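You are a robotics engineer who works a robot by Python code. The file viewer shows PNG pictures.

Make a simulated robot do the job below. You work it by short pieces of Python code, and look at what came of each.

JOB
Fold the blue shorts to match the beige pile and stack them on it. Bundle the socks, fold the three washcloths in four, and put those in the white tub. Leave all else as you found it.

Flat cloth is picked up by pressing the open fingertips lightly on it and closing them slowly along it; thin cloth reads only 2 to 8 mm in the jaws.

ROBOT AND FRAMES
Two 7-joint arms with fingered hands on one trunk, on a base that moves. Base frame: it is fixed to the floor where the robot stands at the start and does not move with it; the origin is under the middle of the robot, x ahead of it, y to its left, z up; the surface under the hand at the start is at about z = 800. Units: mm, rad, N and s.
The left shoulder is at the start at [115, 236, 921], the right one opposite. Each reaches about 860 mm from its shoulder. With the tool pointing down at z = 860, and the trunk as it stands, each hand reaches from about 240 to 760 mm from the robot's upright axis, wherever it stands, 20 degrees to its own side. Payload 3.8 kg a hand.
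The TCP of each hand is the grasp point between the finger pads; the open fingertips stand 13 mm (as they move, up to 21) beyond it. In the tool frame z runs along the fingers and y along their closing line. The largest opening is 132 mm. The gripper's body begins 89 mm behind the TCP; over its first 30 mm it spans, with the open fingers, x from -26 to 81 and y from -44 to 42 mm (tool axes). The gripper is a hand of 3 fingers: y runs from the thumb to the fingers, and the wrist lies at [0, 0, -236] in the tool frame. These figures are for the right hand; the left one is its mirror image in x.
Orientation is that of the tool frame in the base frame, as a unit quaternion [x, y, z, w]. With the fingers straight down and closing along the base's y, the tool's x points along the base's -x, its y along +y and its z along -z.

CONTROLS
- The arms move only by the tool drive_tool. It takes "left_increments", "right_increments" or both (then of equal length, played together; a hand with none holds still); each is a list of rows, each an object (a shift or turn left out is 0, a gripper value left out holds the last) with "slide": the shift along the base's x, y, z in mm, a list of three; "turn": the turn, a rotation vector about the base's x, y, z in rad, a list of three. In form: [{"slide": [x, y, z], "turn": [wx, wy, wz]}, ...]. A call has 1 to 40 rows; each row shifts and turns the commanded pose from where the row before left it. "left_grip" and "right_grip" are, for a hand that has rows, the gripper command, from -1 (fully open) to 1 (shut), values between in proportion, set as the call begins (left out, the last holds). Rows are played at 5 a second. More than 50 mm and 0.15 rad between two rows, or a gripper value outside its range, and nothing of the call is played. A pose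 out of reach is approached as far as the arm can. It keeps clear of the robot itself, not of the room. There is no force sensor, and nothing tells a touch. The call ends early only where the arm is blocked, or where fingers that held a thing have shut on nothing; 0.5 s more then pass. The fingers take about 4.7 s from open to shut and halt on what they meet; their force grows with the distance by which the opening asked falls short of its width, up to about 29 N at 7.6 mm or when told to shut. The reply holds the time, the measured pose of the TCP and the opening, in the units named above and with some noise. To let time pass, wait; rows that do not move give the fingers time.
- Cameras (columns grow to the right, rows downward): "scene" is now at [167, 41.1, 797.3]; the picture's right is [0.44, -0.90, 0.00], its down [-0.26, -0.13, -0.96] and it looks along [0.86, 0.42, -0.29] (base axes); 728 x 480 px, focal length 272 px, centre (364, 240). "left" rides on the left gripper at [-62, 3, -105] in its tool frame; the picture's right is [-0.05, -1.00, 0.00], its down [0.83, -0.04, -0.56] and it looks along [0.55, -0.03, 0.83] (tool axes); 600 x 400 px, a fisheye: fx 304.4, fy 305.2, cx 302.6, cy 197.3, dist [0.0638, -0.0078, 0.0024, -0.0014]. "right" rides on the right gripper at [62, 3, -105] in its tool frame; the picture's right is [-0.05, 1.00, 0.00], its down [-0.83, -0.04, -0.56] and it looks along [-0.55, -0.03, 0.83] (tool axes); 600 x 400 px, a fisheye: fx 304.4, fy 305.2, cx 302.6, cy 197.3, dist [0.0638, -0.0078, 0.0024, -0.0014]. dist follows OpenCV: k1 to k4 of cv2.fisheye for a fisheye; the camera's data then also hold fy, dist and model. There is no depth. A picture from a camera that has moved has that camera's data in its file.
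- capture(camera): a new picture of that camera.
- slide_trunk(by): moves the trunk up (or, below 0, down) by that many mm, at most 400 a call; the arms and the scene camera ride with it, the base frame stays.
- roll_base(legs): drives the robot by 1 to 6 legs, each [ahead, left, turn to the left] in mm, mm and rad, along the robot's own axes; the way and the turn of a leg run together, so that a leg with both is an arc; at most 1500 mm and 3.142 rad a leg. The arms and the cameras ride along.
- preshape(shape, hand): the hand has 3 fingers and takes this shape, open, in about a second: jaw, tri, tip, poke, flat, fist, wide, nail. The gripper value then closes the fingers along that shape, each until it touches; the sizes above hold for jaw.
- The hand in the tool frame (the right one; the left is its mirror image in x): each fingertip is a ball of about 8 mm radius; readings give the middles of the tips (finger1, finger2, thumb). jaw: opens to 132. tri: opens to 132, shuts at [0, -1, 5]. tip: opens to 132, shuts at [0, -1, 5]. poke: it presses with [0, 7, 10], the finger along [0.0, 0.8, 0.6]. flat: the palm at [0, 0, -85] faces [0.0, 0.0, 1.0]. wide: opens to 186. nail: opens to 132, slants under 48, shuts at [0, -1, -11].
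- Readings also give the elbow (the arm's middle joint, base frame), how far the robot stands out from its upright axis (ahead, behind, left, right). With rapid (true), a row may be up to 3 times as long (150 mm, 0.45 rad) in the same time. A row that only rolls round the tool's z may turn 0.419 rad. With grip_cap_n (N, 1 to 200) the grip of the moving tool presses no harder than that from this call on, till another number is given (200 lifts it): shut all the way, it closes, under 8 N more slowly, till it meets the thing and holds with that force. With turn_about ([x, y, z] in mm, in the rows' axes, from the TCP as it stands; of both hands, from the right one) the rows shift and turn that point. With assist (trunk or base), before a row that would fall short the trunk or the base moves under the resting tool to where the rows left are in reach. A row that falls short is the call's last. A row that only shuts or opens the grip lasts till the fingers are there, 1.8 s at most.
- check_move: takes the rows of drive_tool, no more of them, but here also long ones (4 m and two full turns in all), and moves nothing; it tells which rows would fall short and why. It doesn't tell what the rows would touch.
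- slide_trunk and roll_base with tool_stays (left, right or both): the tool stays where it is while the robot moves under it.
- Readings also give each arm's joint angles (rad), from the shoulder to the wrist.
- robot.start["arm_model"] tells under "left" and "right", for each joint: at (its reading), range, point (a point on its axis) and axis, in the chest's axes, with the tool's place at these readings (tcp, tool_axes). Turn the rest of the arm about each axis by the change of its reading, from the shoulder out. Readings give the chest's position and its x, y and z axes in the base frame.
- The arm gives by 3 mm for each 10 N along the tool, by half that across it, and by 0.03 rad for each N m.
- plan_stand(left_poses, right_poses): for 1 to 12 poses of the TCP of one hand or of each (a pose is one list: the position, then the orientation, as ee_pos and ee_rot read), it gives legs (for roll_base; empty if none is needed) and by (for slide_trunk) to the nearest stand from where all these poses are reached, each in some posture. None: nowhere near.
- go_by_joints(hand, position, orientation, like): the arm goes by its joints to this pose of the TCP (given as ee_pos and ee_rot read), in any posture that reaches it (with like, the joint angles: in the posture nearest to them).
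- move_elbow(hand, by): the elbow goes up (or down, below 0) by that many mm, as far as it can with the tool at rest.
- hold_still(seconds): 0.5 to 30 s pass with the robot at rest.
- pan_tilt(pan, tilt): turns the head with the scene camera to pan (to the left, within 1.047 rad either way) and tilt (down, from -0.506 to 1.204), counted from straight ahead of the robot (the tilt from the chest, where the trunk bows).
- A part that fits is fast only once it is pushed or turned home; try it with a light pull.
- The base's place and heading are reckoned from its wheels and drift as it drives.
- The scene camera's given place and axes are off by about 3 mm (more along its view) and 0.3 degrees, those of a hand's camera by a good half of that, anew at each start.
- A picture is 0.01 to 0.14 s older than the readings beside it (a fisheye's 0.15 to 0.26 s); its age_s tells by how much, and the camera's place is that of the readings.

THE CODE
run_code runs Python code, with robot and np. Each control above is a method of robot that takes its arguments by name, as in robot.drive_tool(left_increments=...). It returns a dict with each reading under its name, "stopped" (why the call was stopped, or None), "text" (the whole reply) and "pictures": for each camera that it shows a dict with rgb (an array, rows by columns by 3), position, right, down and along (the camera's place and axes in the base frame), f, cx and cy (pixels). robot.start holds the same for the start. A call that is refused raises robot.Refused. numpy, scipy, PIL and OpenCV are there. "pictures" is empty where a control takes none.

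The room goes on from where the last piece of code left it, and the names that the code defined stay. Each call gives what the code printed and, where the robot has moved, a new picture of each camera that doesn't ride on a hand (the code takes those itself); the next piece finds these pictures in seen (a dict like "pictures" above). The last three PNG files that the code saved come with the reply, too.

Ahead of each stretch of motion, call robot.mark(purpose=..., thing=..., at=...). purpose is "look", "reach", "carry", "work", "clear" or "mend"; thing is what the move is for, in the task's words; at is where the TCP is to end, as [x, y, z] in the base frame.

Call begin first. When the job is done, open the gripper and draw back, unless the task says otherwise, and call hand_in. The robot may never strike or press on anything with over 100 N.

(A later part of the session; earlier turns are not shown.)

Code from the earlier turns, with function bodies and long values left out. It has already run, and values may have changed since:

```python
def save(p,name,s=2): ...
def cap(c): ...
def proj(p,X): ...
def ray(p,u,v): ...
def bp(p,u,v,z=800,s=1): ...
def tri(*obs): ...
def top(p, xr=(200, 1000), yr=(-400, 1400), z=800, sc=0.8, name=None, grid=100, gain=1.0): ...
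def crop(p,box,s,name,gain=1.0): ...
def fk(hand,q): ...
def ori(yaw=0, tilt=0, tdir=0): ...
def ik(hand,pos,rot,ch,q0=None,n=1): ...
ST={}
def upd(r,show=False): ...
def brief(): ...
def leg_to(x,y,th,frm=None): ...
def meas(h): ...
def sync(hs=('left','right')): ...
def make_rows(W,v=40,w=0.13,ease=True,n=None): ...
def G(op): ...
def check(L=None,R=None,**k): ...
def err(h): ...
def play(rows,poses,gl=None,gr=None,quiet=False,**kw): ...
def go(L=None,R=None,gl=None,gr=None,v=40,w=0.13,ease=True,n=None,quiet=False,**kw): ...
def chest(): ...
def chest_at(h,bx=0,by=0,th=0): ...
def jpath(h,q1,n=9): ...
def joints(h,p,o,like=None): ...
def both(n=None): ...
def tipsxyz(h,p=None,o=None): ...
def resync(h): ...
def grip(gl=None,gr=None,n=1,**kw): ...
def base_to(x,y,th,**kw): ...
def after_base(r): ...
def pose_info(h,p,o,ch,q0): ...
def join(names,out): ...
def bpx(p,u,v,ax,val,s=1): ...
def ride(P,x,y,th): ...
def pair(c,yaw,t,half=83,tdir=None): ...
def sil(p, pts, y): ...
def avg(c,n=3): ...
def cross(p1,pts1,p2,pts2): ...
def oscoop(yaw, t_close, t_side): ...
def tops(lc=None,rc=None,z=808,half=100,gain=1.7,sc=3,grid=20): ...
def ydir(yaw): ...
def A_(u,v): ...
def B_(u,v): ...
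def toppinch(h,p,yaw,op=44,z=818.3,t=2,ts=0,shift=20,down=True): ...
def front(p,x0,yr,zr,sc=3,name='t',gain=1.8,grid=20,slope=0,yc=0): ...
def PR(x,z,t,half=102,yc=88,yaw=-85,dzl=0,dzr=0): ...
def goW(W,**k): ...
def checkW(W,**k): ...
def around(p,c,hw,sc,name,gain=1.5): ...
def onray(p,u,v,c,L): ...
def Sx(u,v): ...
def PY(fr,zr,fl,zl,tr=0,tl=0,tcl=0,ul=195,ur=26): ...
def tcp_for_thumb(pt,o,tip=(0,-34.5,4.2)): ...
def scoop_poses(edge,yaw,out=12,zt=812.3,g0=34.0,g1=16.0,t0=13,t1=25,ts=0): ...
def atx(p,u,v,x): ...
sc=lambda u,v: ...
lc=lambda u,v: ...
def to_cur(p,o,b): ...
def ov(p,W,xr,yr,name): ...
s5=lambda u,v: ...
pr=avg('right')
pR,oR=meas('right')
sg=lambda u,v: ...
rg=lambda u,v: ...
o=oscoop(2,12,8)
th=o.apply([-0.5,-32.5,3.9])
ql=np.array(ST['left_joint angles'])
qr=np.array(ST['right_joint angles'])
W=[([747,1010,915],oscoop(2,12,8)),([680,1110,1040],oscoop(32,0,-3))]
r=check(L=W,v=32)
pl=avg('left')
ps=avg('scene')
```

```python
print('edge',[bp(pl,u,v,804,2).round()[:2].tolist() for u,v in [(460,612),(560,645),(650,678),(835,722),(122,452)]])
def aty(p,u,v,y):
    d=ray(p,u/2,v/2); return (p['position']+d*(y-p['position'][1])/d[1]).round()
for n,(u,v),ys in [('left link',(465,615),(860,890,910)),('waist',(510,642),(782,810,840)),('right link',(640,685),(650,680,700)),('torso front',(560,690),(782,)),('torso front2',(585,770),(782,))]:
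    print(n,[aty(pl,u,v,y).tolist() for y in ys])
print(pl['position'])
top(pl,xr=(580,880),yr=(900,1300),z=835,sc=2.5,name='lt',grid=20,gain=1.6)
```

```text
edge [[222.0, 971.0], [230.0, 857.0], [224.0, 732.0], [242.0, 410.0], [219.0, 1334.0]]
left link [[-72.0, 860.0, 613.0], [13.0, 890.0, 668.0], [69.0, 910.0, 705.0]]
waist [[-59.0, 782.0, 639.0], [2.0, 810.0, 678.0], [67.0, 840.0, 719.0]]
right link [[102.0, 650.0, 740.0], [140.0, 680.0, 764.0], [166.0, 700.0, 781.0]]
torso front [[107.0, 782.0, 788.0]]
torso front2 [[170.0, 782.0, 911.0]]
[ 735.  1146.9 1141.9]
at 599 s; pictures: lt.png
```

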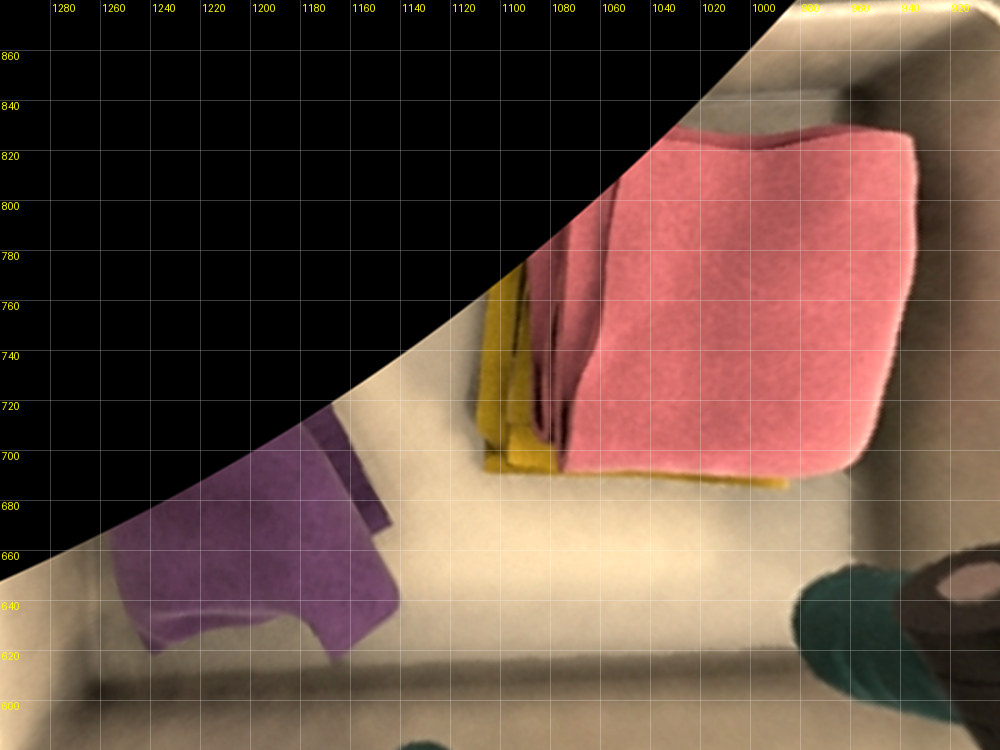

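```python
ql=np.array(ST['left_joint angles']); qr=np.array(ST['right_joint angles']); print(ST['left_elbow'])
P=np.array([600,1195,1085.]); oP=oscoop(105,0,0)
q=ql.copy(); q[6]+=1.2
for s in (0,0.25,0.5,0.75,1):
    b=np.array([114,782,-0.016])*(1-s)+np.array([115,895,0.55])*s
    q=pose_info('left',P,oP,chest_at(249,*b),q)
ch=chest_at(249,115,895,0.55)
pose_info('right',np.array([765,1212,945.]),oscoop(-2,42,8),ch,qr)
pose_info('right',np.array([768,1160,860.]),oscoop(2,22,8),ch,qr)
```

```text
[403.0, 1203.0, 1279.1]
left [ 600. 1195. 1085.] e 0 q [ 1.93  1.49 -1.64  1.46 -1.23  1.61  0.62] elbow [ 312. 1274. 1301.] wrist [ 600. 1195. 1321.] d 502
left [ 600. 1195. 1085.] e 0 q [ 1.94  1.22 -1.61  1.34 -1.21  1.59  0.64] elbow [ 313. 1278. 1304.] wrist [ 600. 1195. 1321.] d 523
left [ 600. 1195. 1085.] e 0 q [ 1.97  0.95 -1.58  1.19 -1.19  1.6   0.62] elbow [ 312. 1273. 1303.] wrist [ 600. 1195. 1321.] d 547
left [ 600. 1195. 1085.] e 0 q [ 2.    0.67 -1.56  0.99 -1.18  1.61  0.57] elbow [ 309. 1258. 1298.] wrist [ 600. 1195. 1321.] d 574
left [ 600. 1195. 1085.] e 0 q [ 2.04  0.38 -1.54  0.72 -1.17  1.65  0.47] elbow [ 305. 1230. 1287.] wrist [ 600. 1195. 1321.] d 601
right [ 765. 1212.  945.] e 0 q [ 1.4   0.57 -0.93  0.87  1.51 -0.91 -0.61] elbow [ 567.  808. 1117.] wrist [ 735. 1055. 1119.] d 587
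right [ 768. 1160.  860.] e 0 q [ 1.42  0.47 -1.01  0.65  1.39 -1.11 -0.69] elbow [ 552.  841. 1109.] wrist [ 741. 1070. 1077.] d 606
at 599 s; pictures: none, as the robot has not moved
```

```python
r=check(L=[(P,oP)],v=32)
if 'every row' in r['text']:
    go(L=[(P,oP)],v=32); print(ST['left_elbow'])
    if ST['left_elbow'][1]<1290:
        robot.mark(purpose='carry',thing='green washcloth into the white tub',at=[768,1160,860])
        base_to(115,895,0.55,tool_stays='left')
pl=avg('left'); save(pl,'l',2)
top(pl,xr=(580,880),yr=(900,1320),z=825,sc=2.5,name='lt',grid=20,gain=1.6)
pr=avg('right'); save(pr,'r',2)
```

```text
12 rows: every row is in reach
left fingertips at the last pose, as now bent (base frame): [[566.0, 1198.0, 1079.0], [573.0, 1175.0, 1079.0], [632.0, 1203.0, 1080.0]]
left [600.1, 1194.8, 1085.2] err [ 0.1 -0.2  0.2] [-0.001 -0.002 -0.001] open 47.5 tips [[-11.4, 32.1, 5.2], [12.2, 32.0, 5.1], [-0.5, -32.5, 3.9]] q [2.019, 1.496, -1.73, 1.478, -1.201, 1.576, 0.625]
t 601.6 trunk [-469.0, 12.0]
[312.2, 1275.2, 1309.0]
left [600.8, 1192.7, 1084.6] [0.794, -0.607, -0.001, 0.001] open 47.5 q [2.087, 0.384, -1.595, 0.74, -1.122, 1.625, 0.483] elbow [306.1, 1231.1, 1292.9]
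right [567.7, 1040.0, 1034.8] [-0.232, 0.904, 0.347, -0.091] open 10.6 q [1.108, 1.082, -0.6, 1.826, 1.869, -1.306, -0.637] elbow [573.0, 626.0, 1118.0]
t 606.8 base [113.4, 894.5, 0.552] trunk [-469.0, 12.0]
at 608 s; pictures: scene, l.png, lt.png, r.png
```

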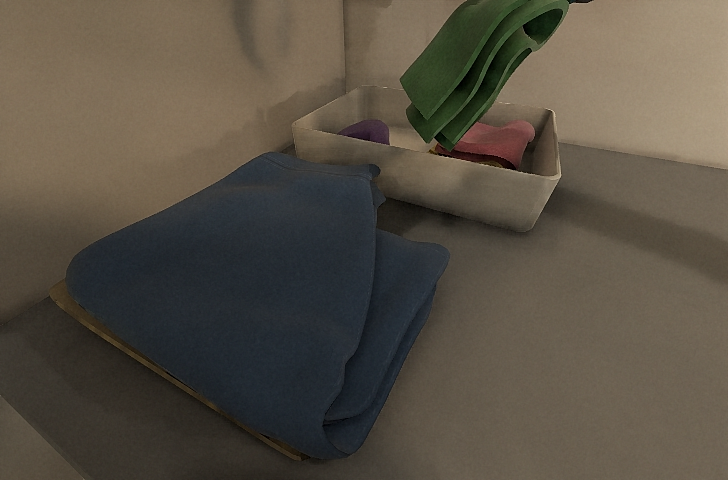

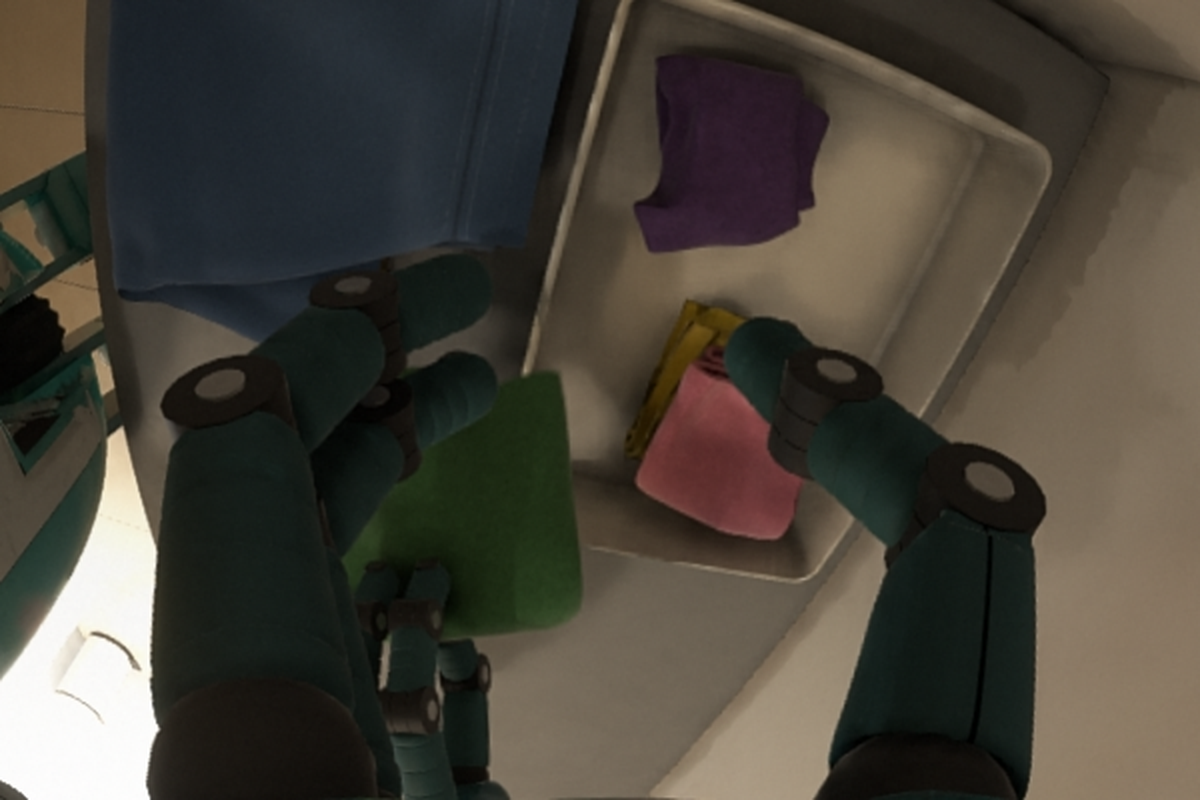

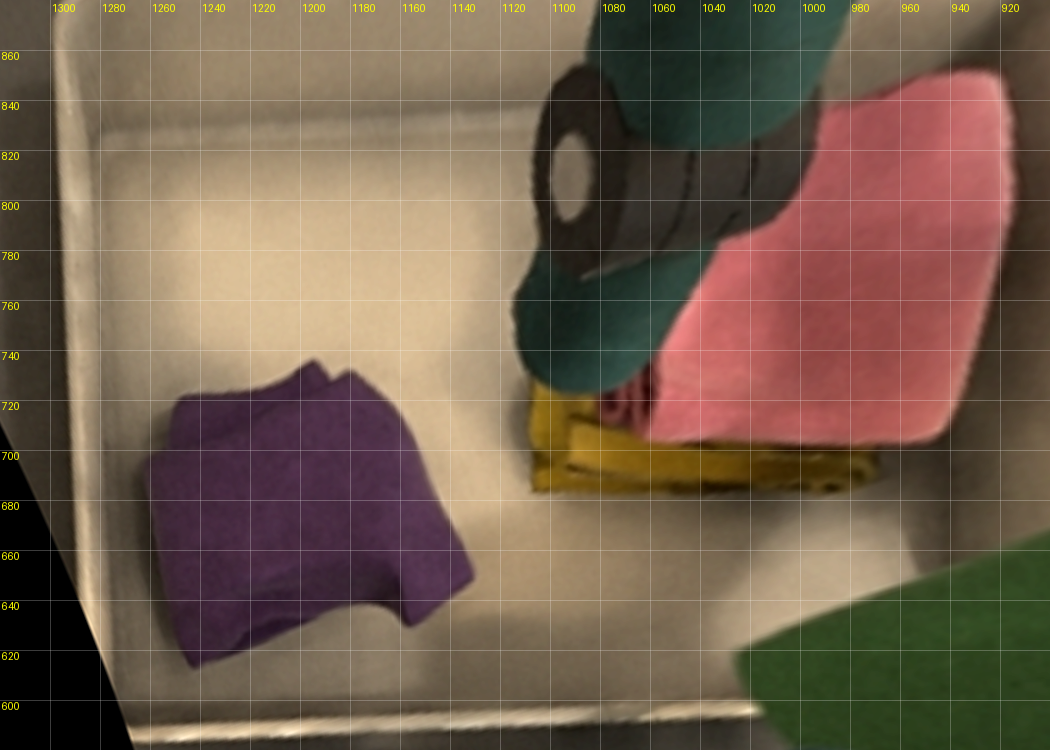

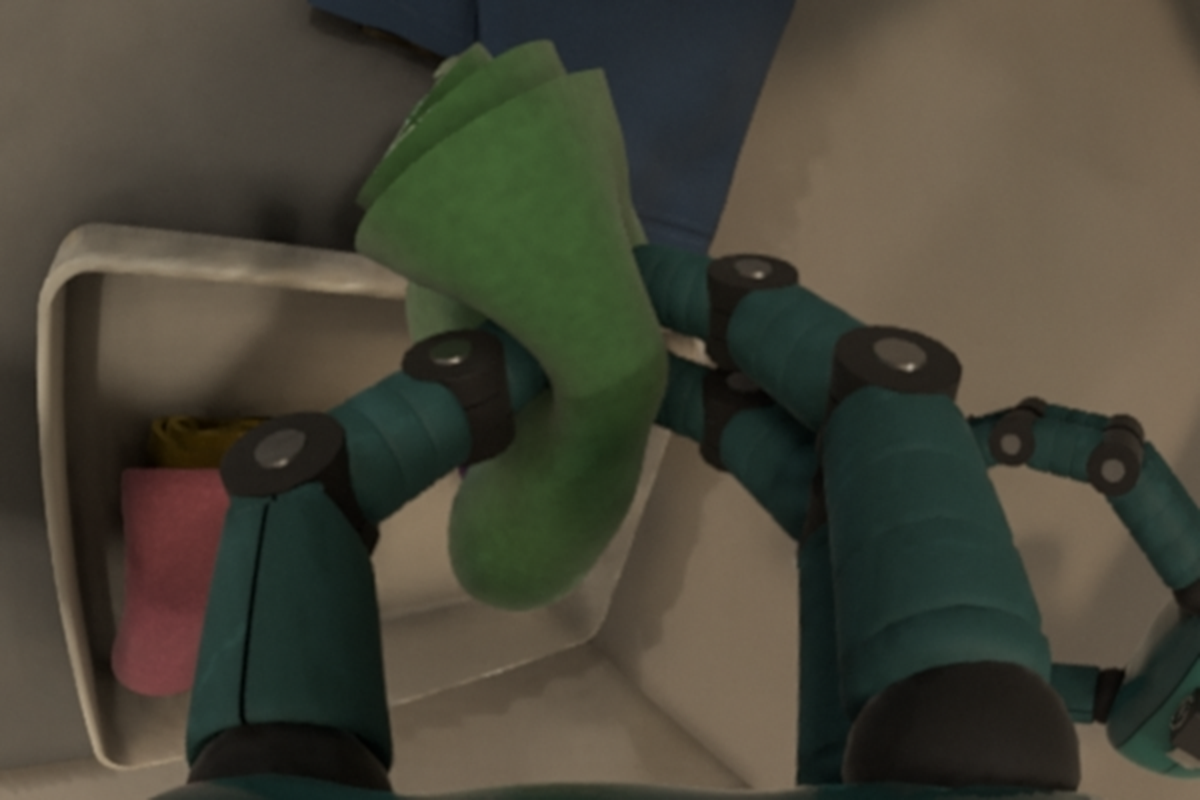

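```python
W=[([690,1090,1030],oscoop(12,42,4)),([752,1180,1000],oscoop(2,42,8)),([762,1206,965],oscoop(1,42,8))]
Wt=[([763,1206,925],oscoop(1,42,8)),([764,1185,892],oscoop(2,36,8)),([765,1162,862],oscoop(2,22,8))]
r=check(R=W+Wt,v=30)
if 'every row' in r['text']: go(R=W,v=30)
pl=avg('left'); crop(pl,(270,0,560,310),3,'l',1.8)
pr=avg('right'); save(pr,'r',2)
ps=avg('scene'); crop(ps,(280,0,580,240),4,'s',1.8)
```

```text
16 rows: every row is in reach
right fingertips at the last pose, as now bent (base frame): [[753.0, 1174.0, 859.0], [776.0, 1173.0, 863.0], [766.0, 1149.0, 854.0]]
right [762.2, 1205.7, 965.3] err [ 0.2 -0.3  0.3] [-0.  0. -0.] open 10.6 tips [[12.2, 10.1, 4.9], [-12.6, 10.2, 4.9], [0.4, -14.8, 2.3]] q [1.389, 0.59, -0.792, 0.918, 1.443, -1.018, -0.661]
t 610.9 trunk [-469.0, 12.0]
at 612 s; pictures: scene, l.png, r.png, s.png
```

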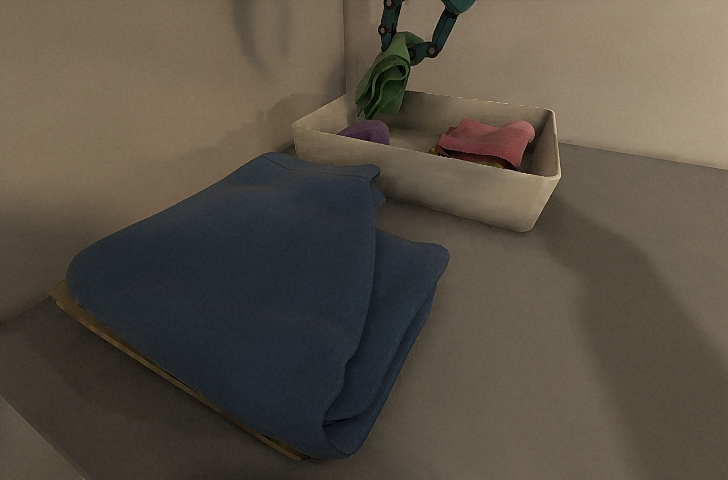

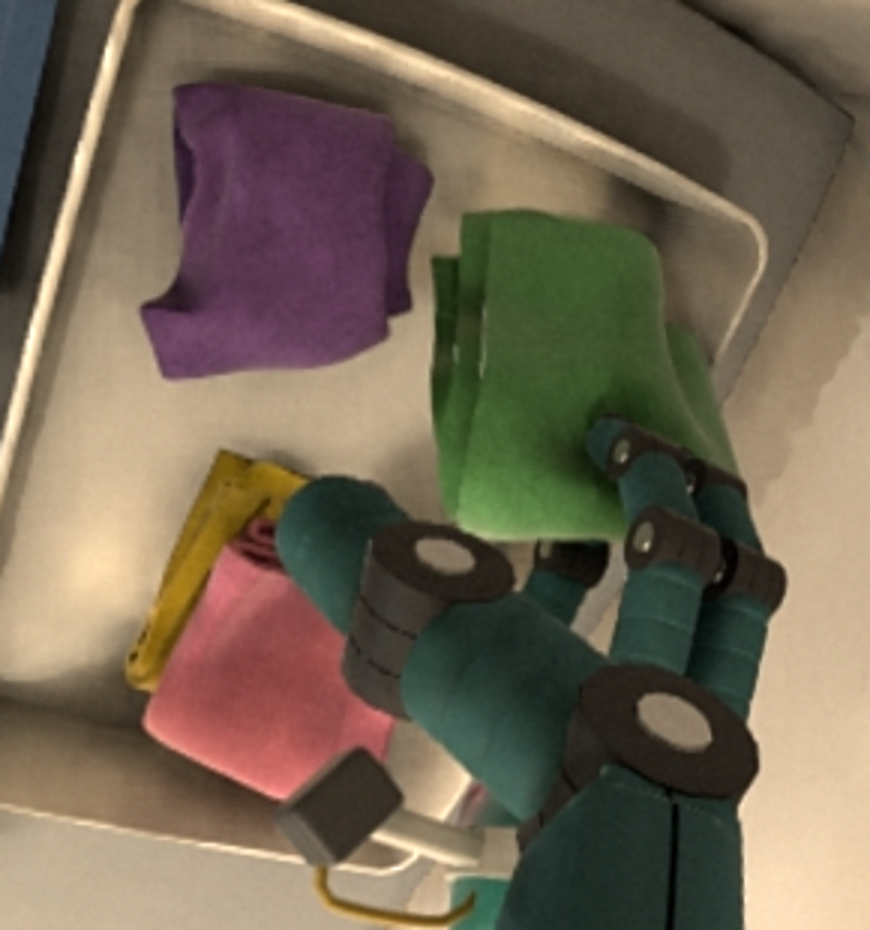

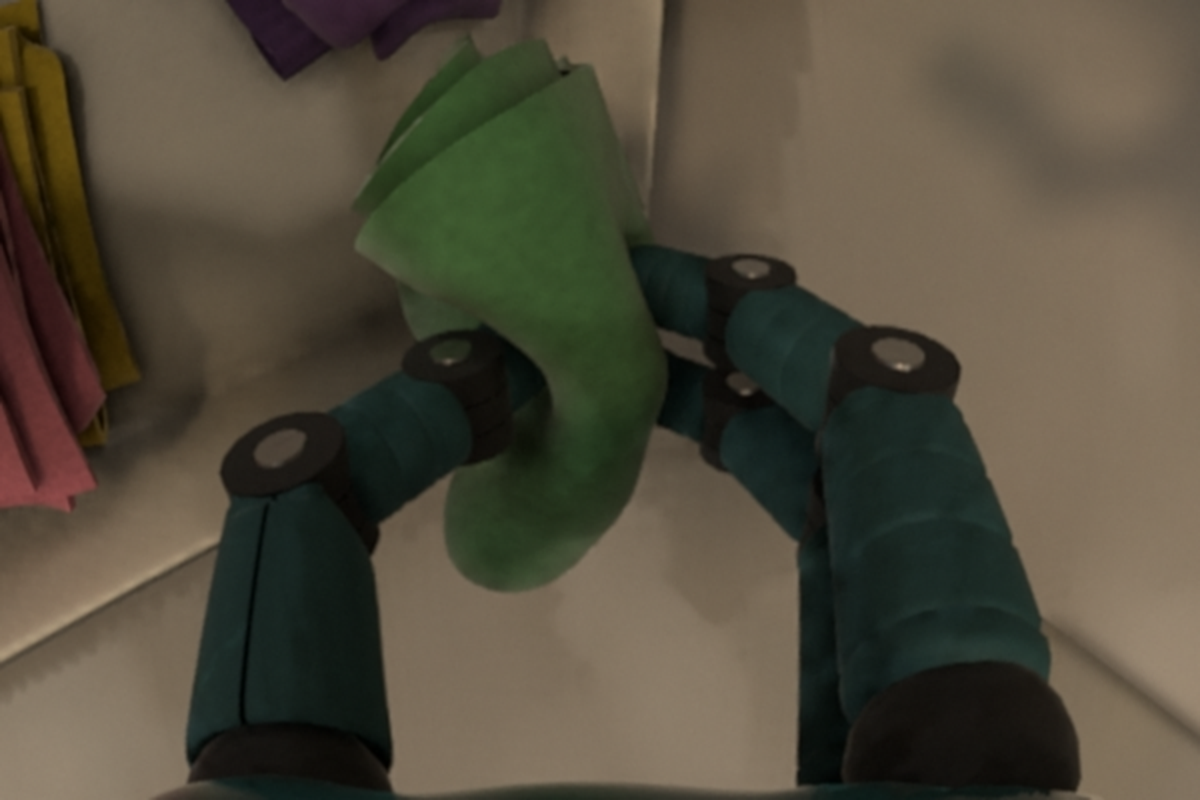

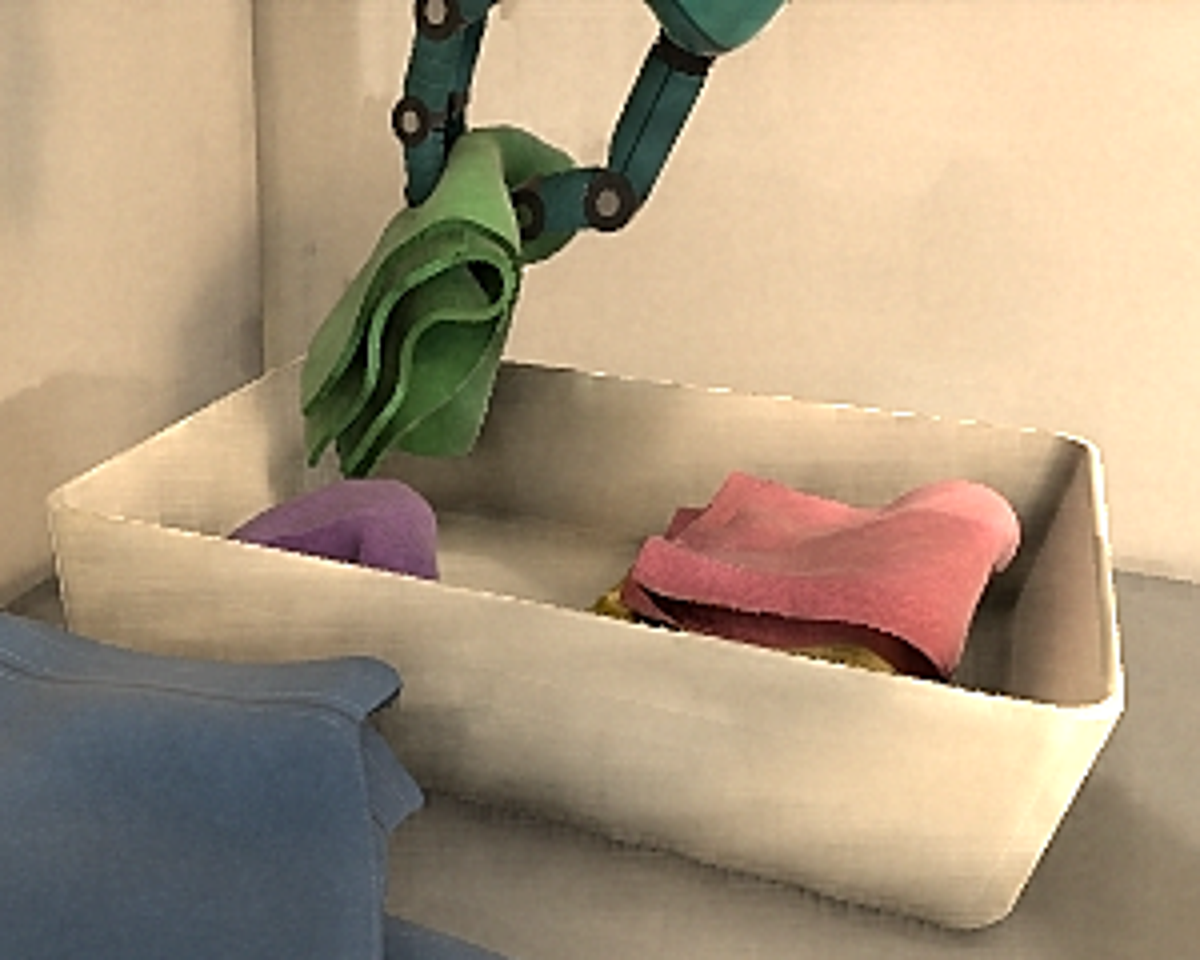

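```python
pR,oR=meas('right')
s4=lambda u,v:(280+(u+.5)/4-.5,(v+.5)/4-.5); l3=lambda u,v:(270+(u+.5)/3-.5,(v+.5)/3-.5)
for n,a,b,c in [('top',(308,412),(490,212),(590,66)),('2nd',(312,465),(465,213),(543,39)),('3rd',(347,478),(435,258),(470,33))]:
    X,e=tri((ps,*s4(*a)),(pl,*l3(*b))); print(n,X,e,(X-pR).round(),tri((ps,*s4(*a)),(pr,*c,2)))
print('far tube',[atx(ps,*s4(470,455),x).round() for x in (790,810,830)])
print('sock corners',tri((pl,*l3(410,310)),(pr,380,58,2)),tri((pl,*l3(432,182)),(pr,497,12,2)))
print('far rim',[bp(pl,*l3(u,v),882).round()[:2].tolist() for u,v in [(765,255),(720,355),(700,195),(450,75)]],[bp(pr,u,v,882,2).round()[:2].tolist() for u,v in [(5,660),(210,548),(662,10),(650,200)]])
print('yellow end',[bp(pr,u,v,815,2).round()[:2].tolist() for u,v in [(60,50),(95,240),(140,378)]])
```

```text
top [ 722.4 1247.2  882.6] [1.6, 1.6] [-40.  42. -83.] (array([ 720.1, 1255. ,  887.1]), [8.4, 8.4])
2nd [ 722.2 1243.8  861.3] [3.1, 3.1] [ -40.   38. -104.] (array([ 714.2, 1251.3,  867.3]), [9.3, 9.3])
3rd [ 719.4 1224.1  860. ] [3.3, 3.3] [ -43.   18. -105.] (array([ 710.8, 1229.8,  864.1]), [6.8, 6.8])
far tube [array([ 790., 1198.,  852.]), array([ 810., 1206.,  845.]), array([ 830., 1214.,  838.])]
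sock corners (array([ 712.2, 1202.1,  879.3]), [1.0, 1.0]) (array([ 704.4, 1246.2,  866.7]), [1.2, 1.2])
far rim [[838.0, 1282.0], [842.0, 1238.0], [798.0, 1287.0], [691.0, 1282.0]] [[841.0, 1035.0], [839.0, 1116.0], [702.0, 1301.0], [774.0, 1304.0]]
yellow end [[695.0, 1124.0], [756.0, 1118.0], [810.0, 1115.0]]
at 612 s; pictures: none, as the robot has not moved
```

```python
Wt=[([752,1211,956],oscoop(1,42,7)),([761,1206,930],oscoop(1,43,6)),([765,1187,897],oscoop(2,38,6))]
W2=[([765,1164,866],oscoop(2,24,6))]
r=check(R=Wt+W2,v=12,w=0.08)
if 'every row' in r['text']: go(R=Wt,v=12,w=0.08)
pl=avg('left'); crop(pl,(270,0,560,310),3,'l',1.8)
pr=avg('right'); save(pr,'r',2)
ps=avg('scene'); crop(ps,(280,0,580,240),4,'s',1.8)
```

```text
12 rows: every row is in reach
right fingertips at the last pose, as now bent (base frame): [[752.0, 1174.0, 865.0], [776.0, 1175.0, 867.0], [766.0, 1151.0, 858.0]]
right [765.2, 1186.6, 897.1] err [ 0.2 -0.4  0.1] [ 0.004  0.    -0.001] open 10.8 tips [[12.2, 10.1, 4.9], [-12.6, 10.2, 4.9], [-0.7, -15.3, 3.4]] q [1.332, 0.539, -0.796, 0.801, 1.449, -1.014, -0.771]
t 614.0 trunk [-469.0, 12.0]
at 614 s; pictures: scene, l.png, r.png, s.png
```

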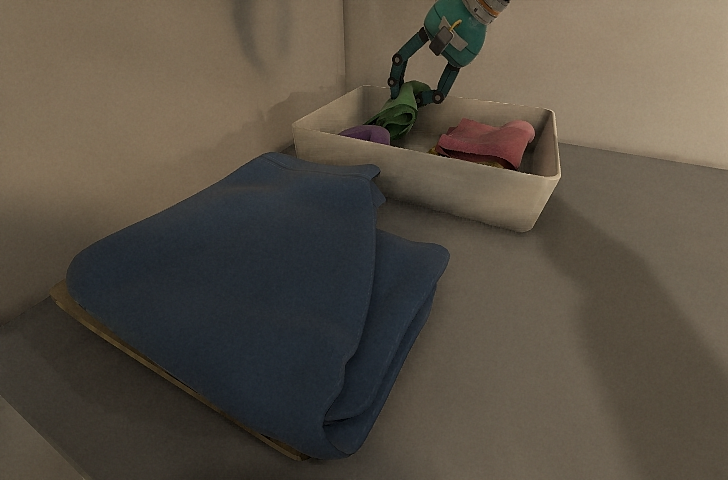

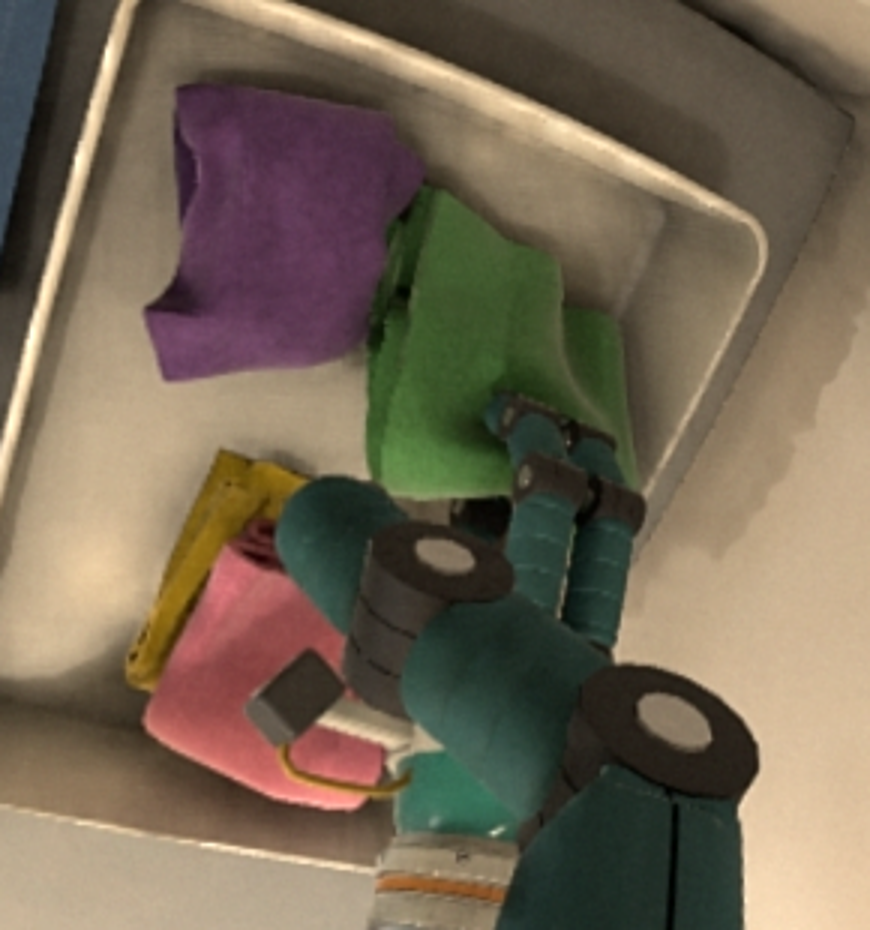

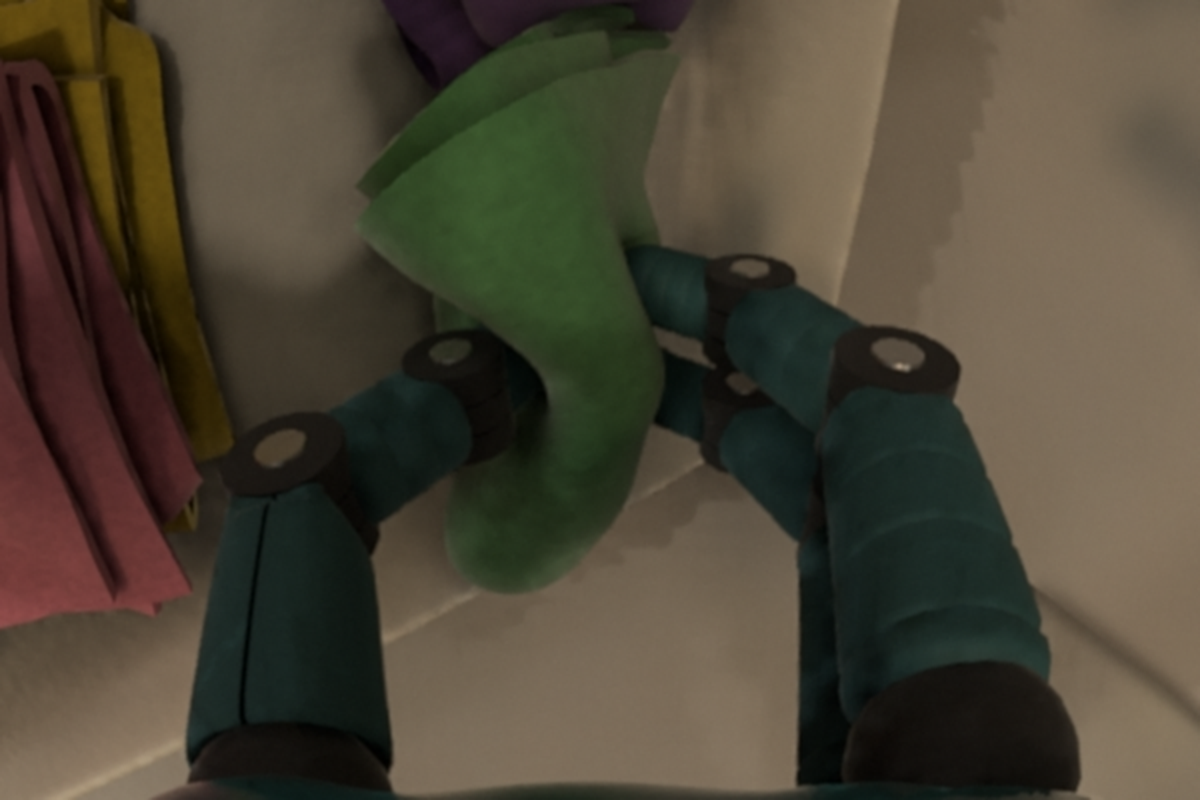

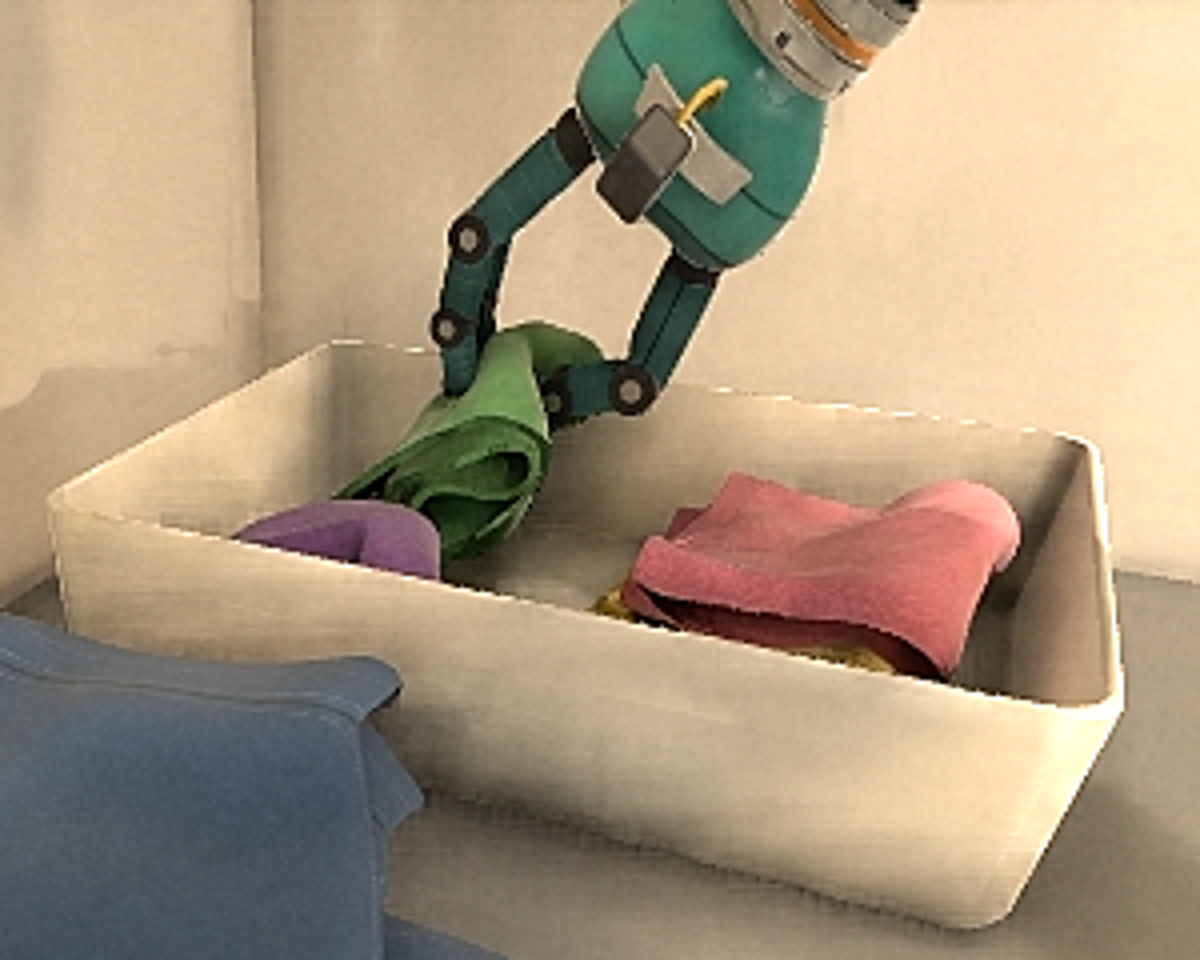

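```python
W2=[([762,1163,888],oscoop(-3,38,6)),([759,1152,870],oscoop(-6,29,6)),([758,1153,857],oscoop(-6,20,6))]
r=check(R=W2,v=10,w=0.07)
if 'every row' in r['text']: go(R=W2,v=10,w=0.07)
pl=avg('left'); crop(pl,(270,0,560,310),3,'l',1.8)
pr=avg('right'); save(pr,'r',2)
ps=avg('scene'); crop(ps,(280,0,580,240),4,'s',1.8)
```

```text
9 rows: every row is in reach
right fingertips at the last pose, as now bent (base frame): [[747.0, 1164.0, 855.0], [771.0, 1162.0, 857.0], [757.0, 1139.0, 849.0]]
right [757.8, 1152.1, 857.7] err [-0.2 -0.9  0.7] [-0.001 -0.003 -0.002] open 10.6 tips [[12.2, 10.1, 4.9], [-12.2, 8.6, 3.6], [0.8, -15.5, 3.6]] q [1.403, 0.513, -0.99, 0.803, 1.279, -1.162, -0.424]
t 616.3 trunk [-469.0, 12.0]
at 616 s; pictures: scene, l.png, r.png, s.png
```

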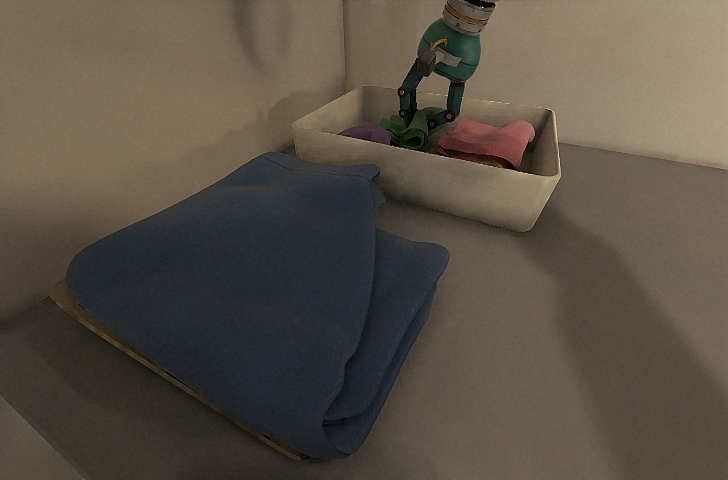

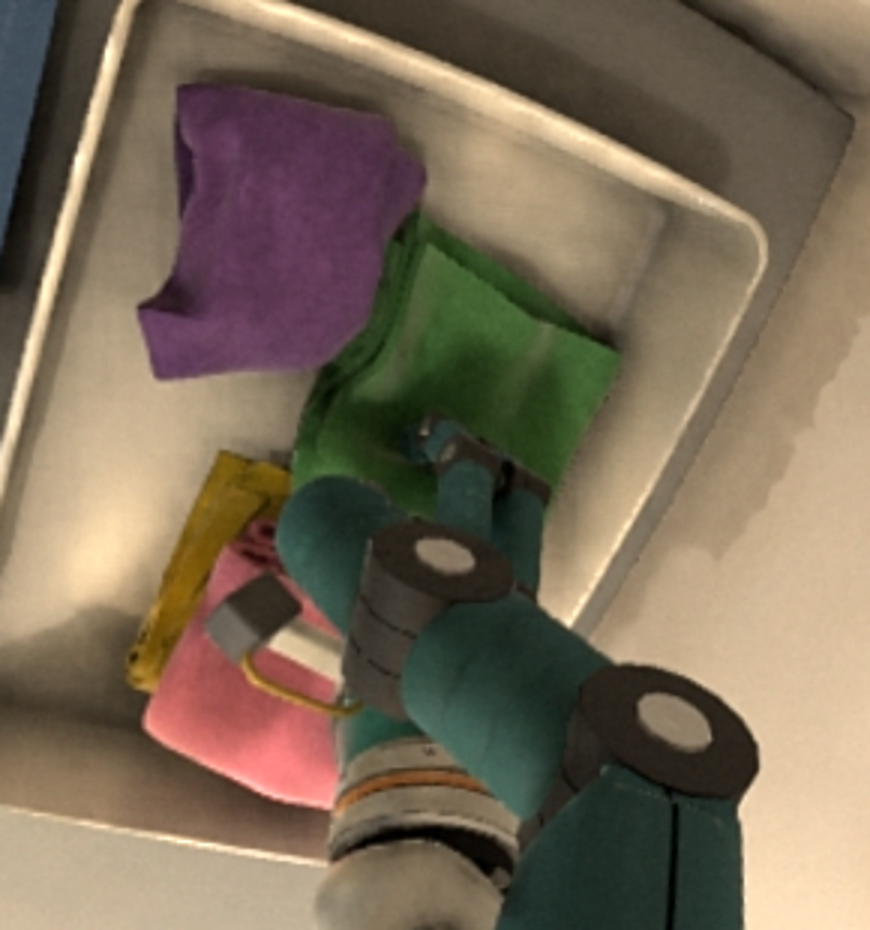

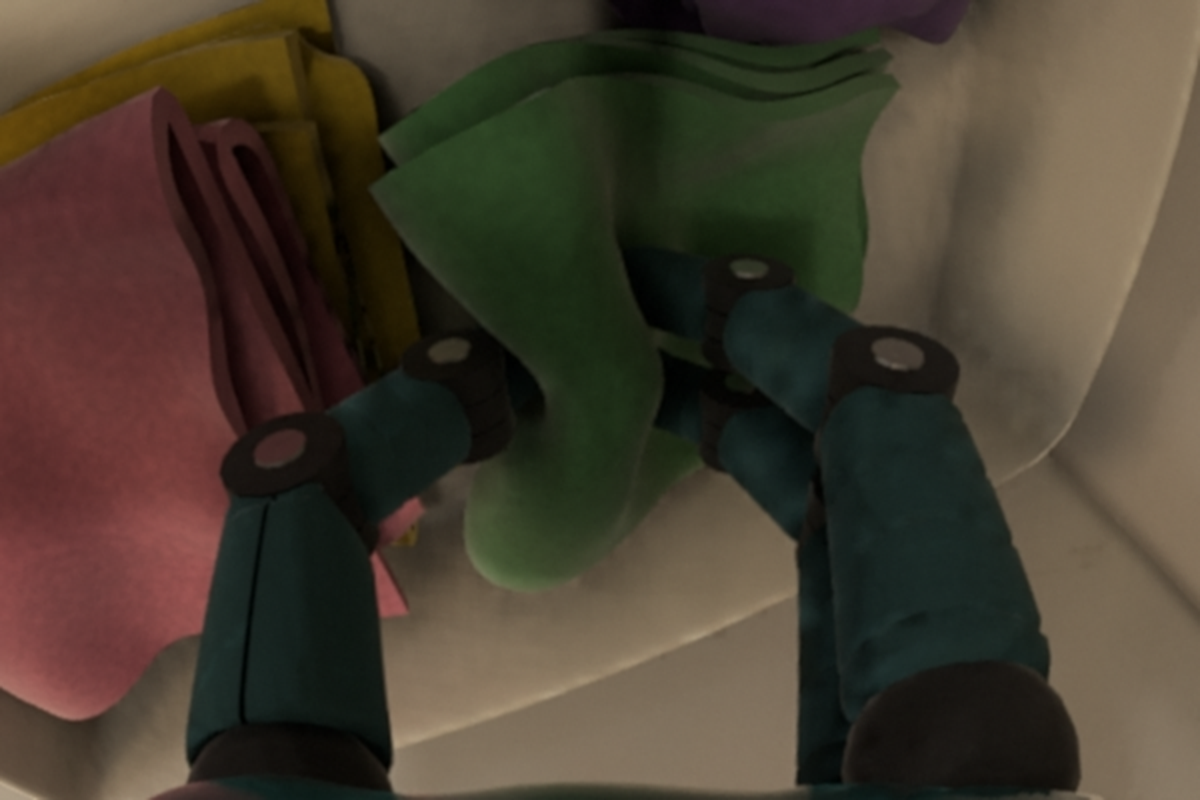

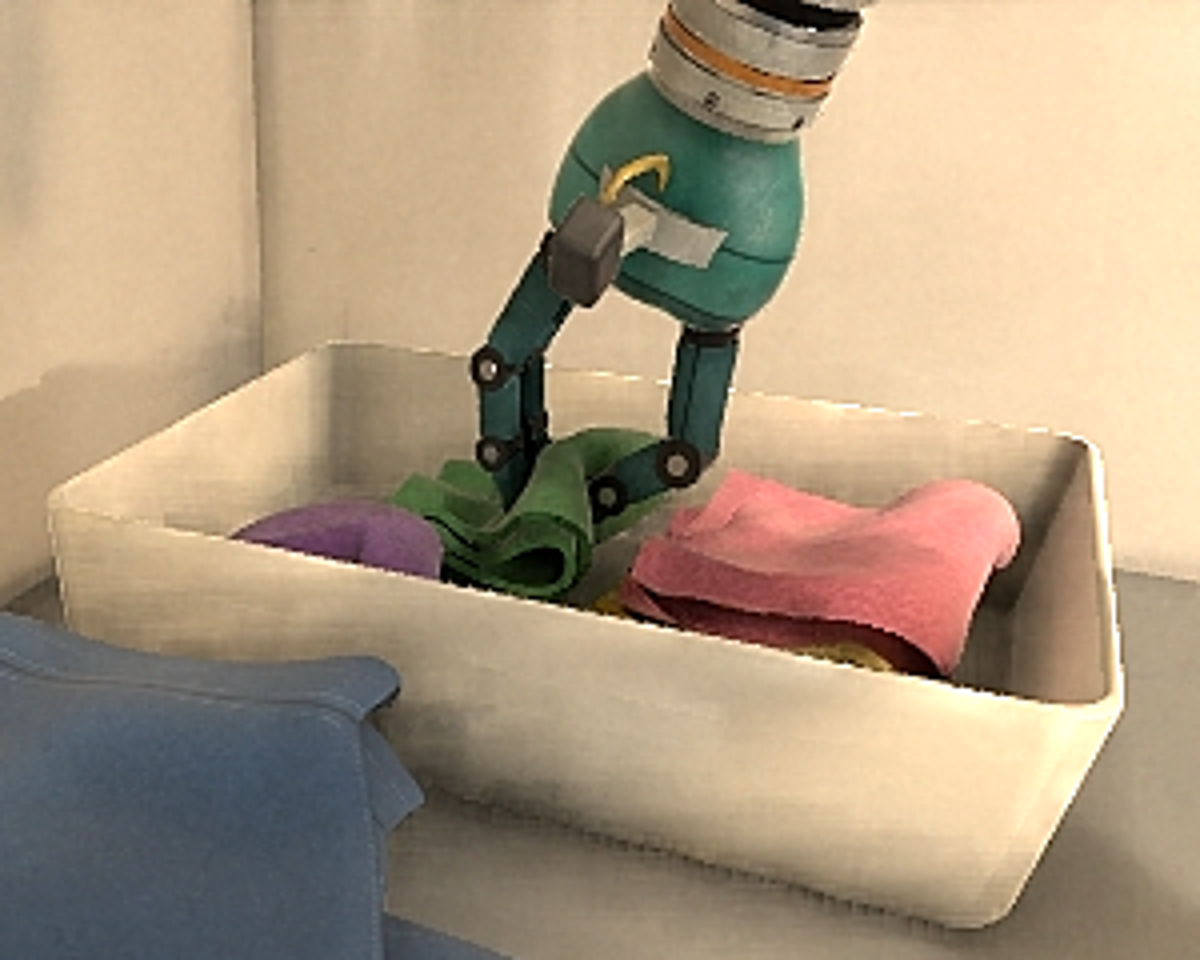

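```python
robot.mark(purpose='clear',thing='green washcloth',at=[745,1130,940])
go(R=[([758,1152,862],oscoop(-6,15,6))],gr=50,n=6,ease=False)
pr=avg('right'); save(pr,'r0',2)
W=[([757,1140,874],oscoop(-6,14,6)),([755,1127,893],oscoop(-6,13,6)),([745,1125,940],oscoop(-4,10,6))]
r=check(R=W,v=14)
if 'every row' in r['text']: go(R=W,v=14)
pl=avg('left'); crop(pl,(270,0,560,310),3,'l',1.8)
pr=avg('right'); crop(pr,(0,0,600,400),2,'r',1.6)
ps=avg('scene'); crop(ps,(280,0,580,240),4,'s',1.8)
```

```text
right [757.5, 1151.1, 861.6] err [-0.5 -0.9 -0.4] [ 0.005 -0.003  0.002] open 50.6 tips [[12.2, 33.9, 5.9], [-11.2, 33.1, 5.2], [-0.5, -34.3, 3.9]] q [1.461, 0.452, -1.012, 0.682, 1.278, -1.23, -0.454]
t 617.8 trunk [-469.0, 12.0]
8 rows: every row is in reach
right fingertips at the last pose, as now bent (base frame): [[735.0, 1158.0, 940.0], [759.0, 1156.0, 942.0], [743.0, 1091.0, 930.0]]
right [744.3, 1123.9, 940.1] err [-0.7 -1.1  0.1] [ 0.004  0.003 -0.005] open 50.6 tips [[12.2, 33.9, 5.9], [-11.2, 33.1, 5.2], [-0.5, -34.3, 3.9]] q [1.532, 0.578, -0.993, 0.899, 1.293, -1.464, -0.363]
t 619.8 trunk [-469.0, 12.0]
at 620 s; pictures: scene, l.png, r.png, s.png
```

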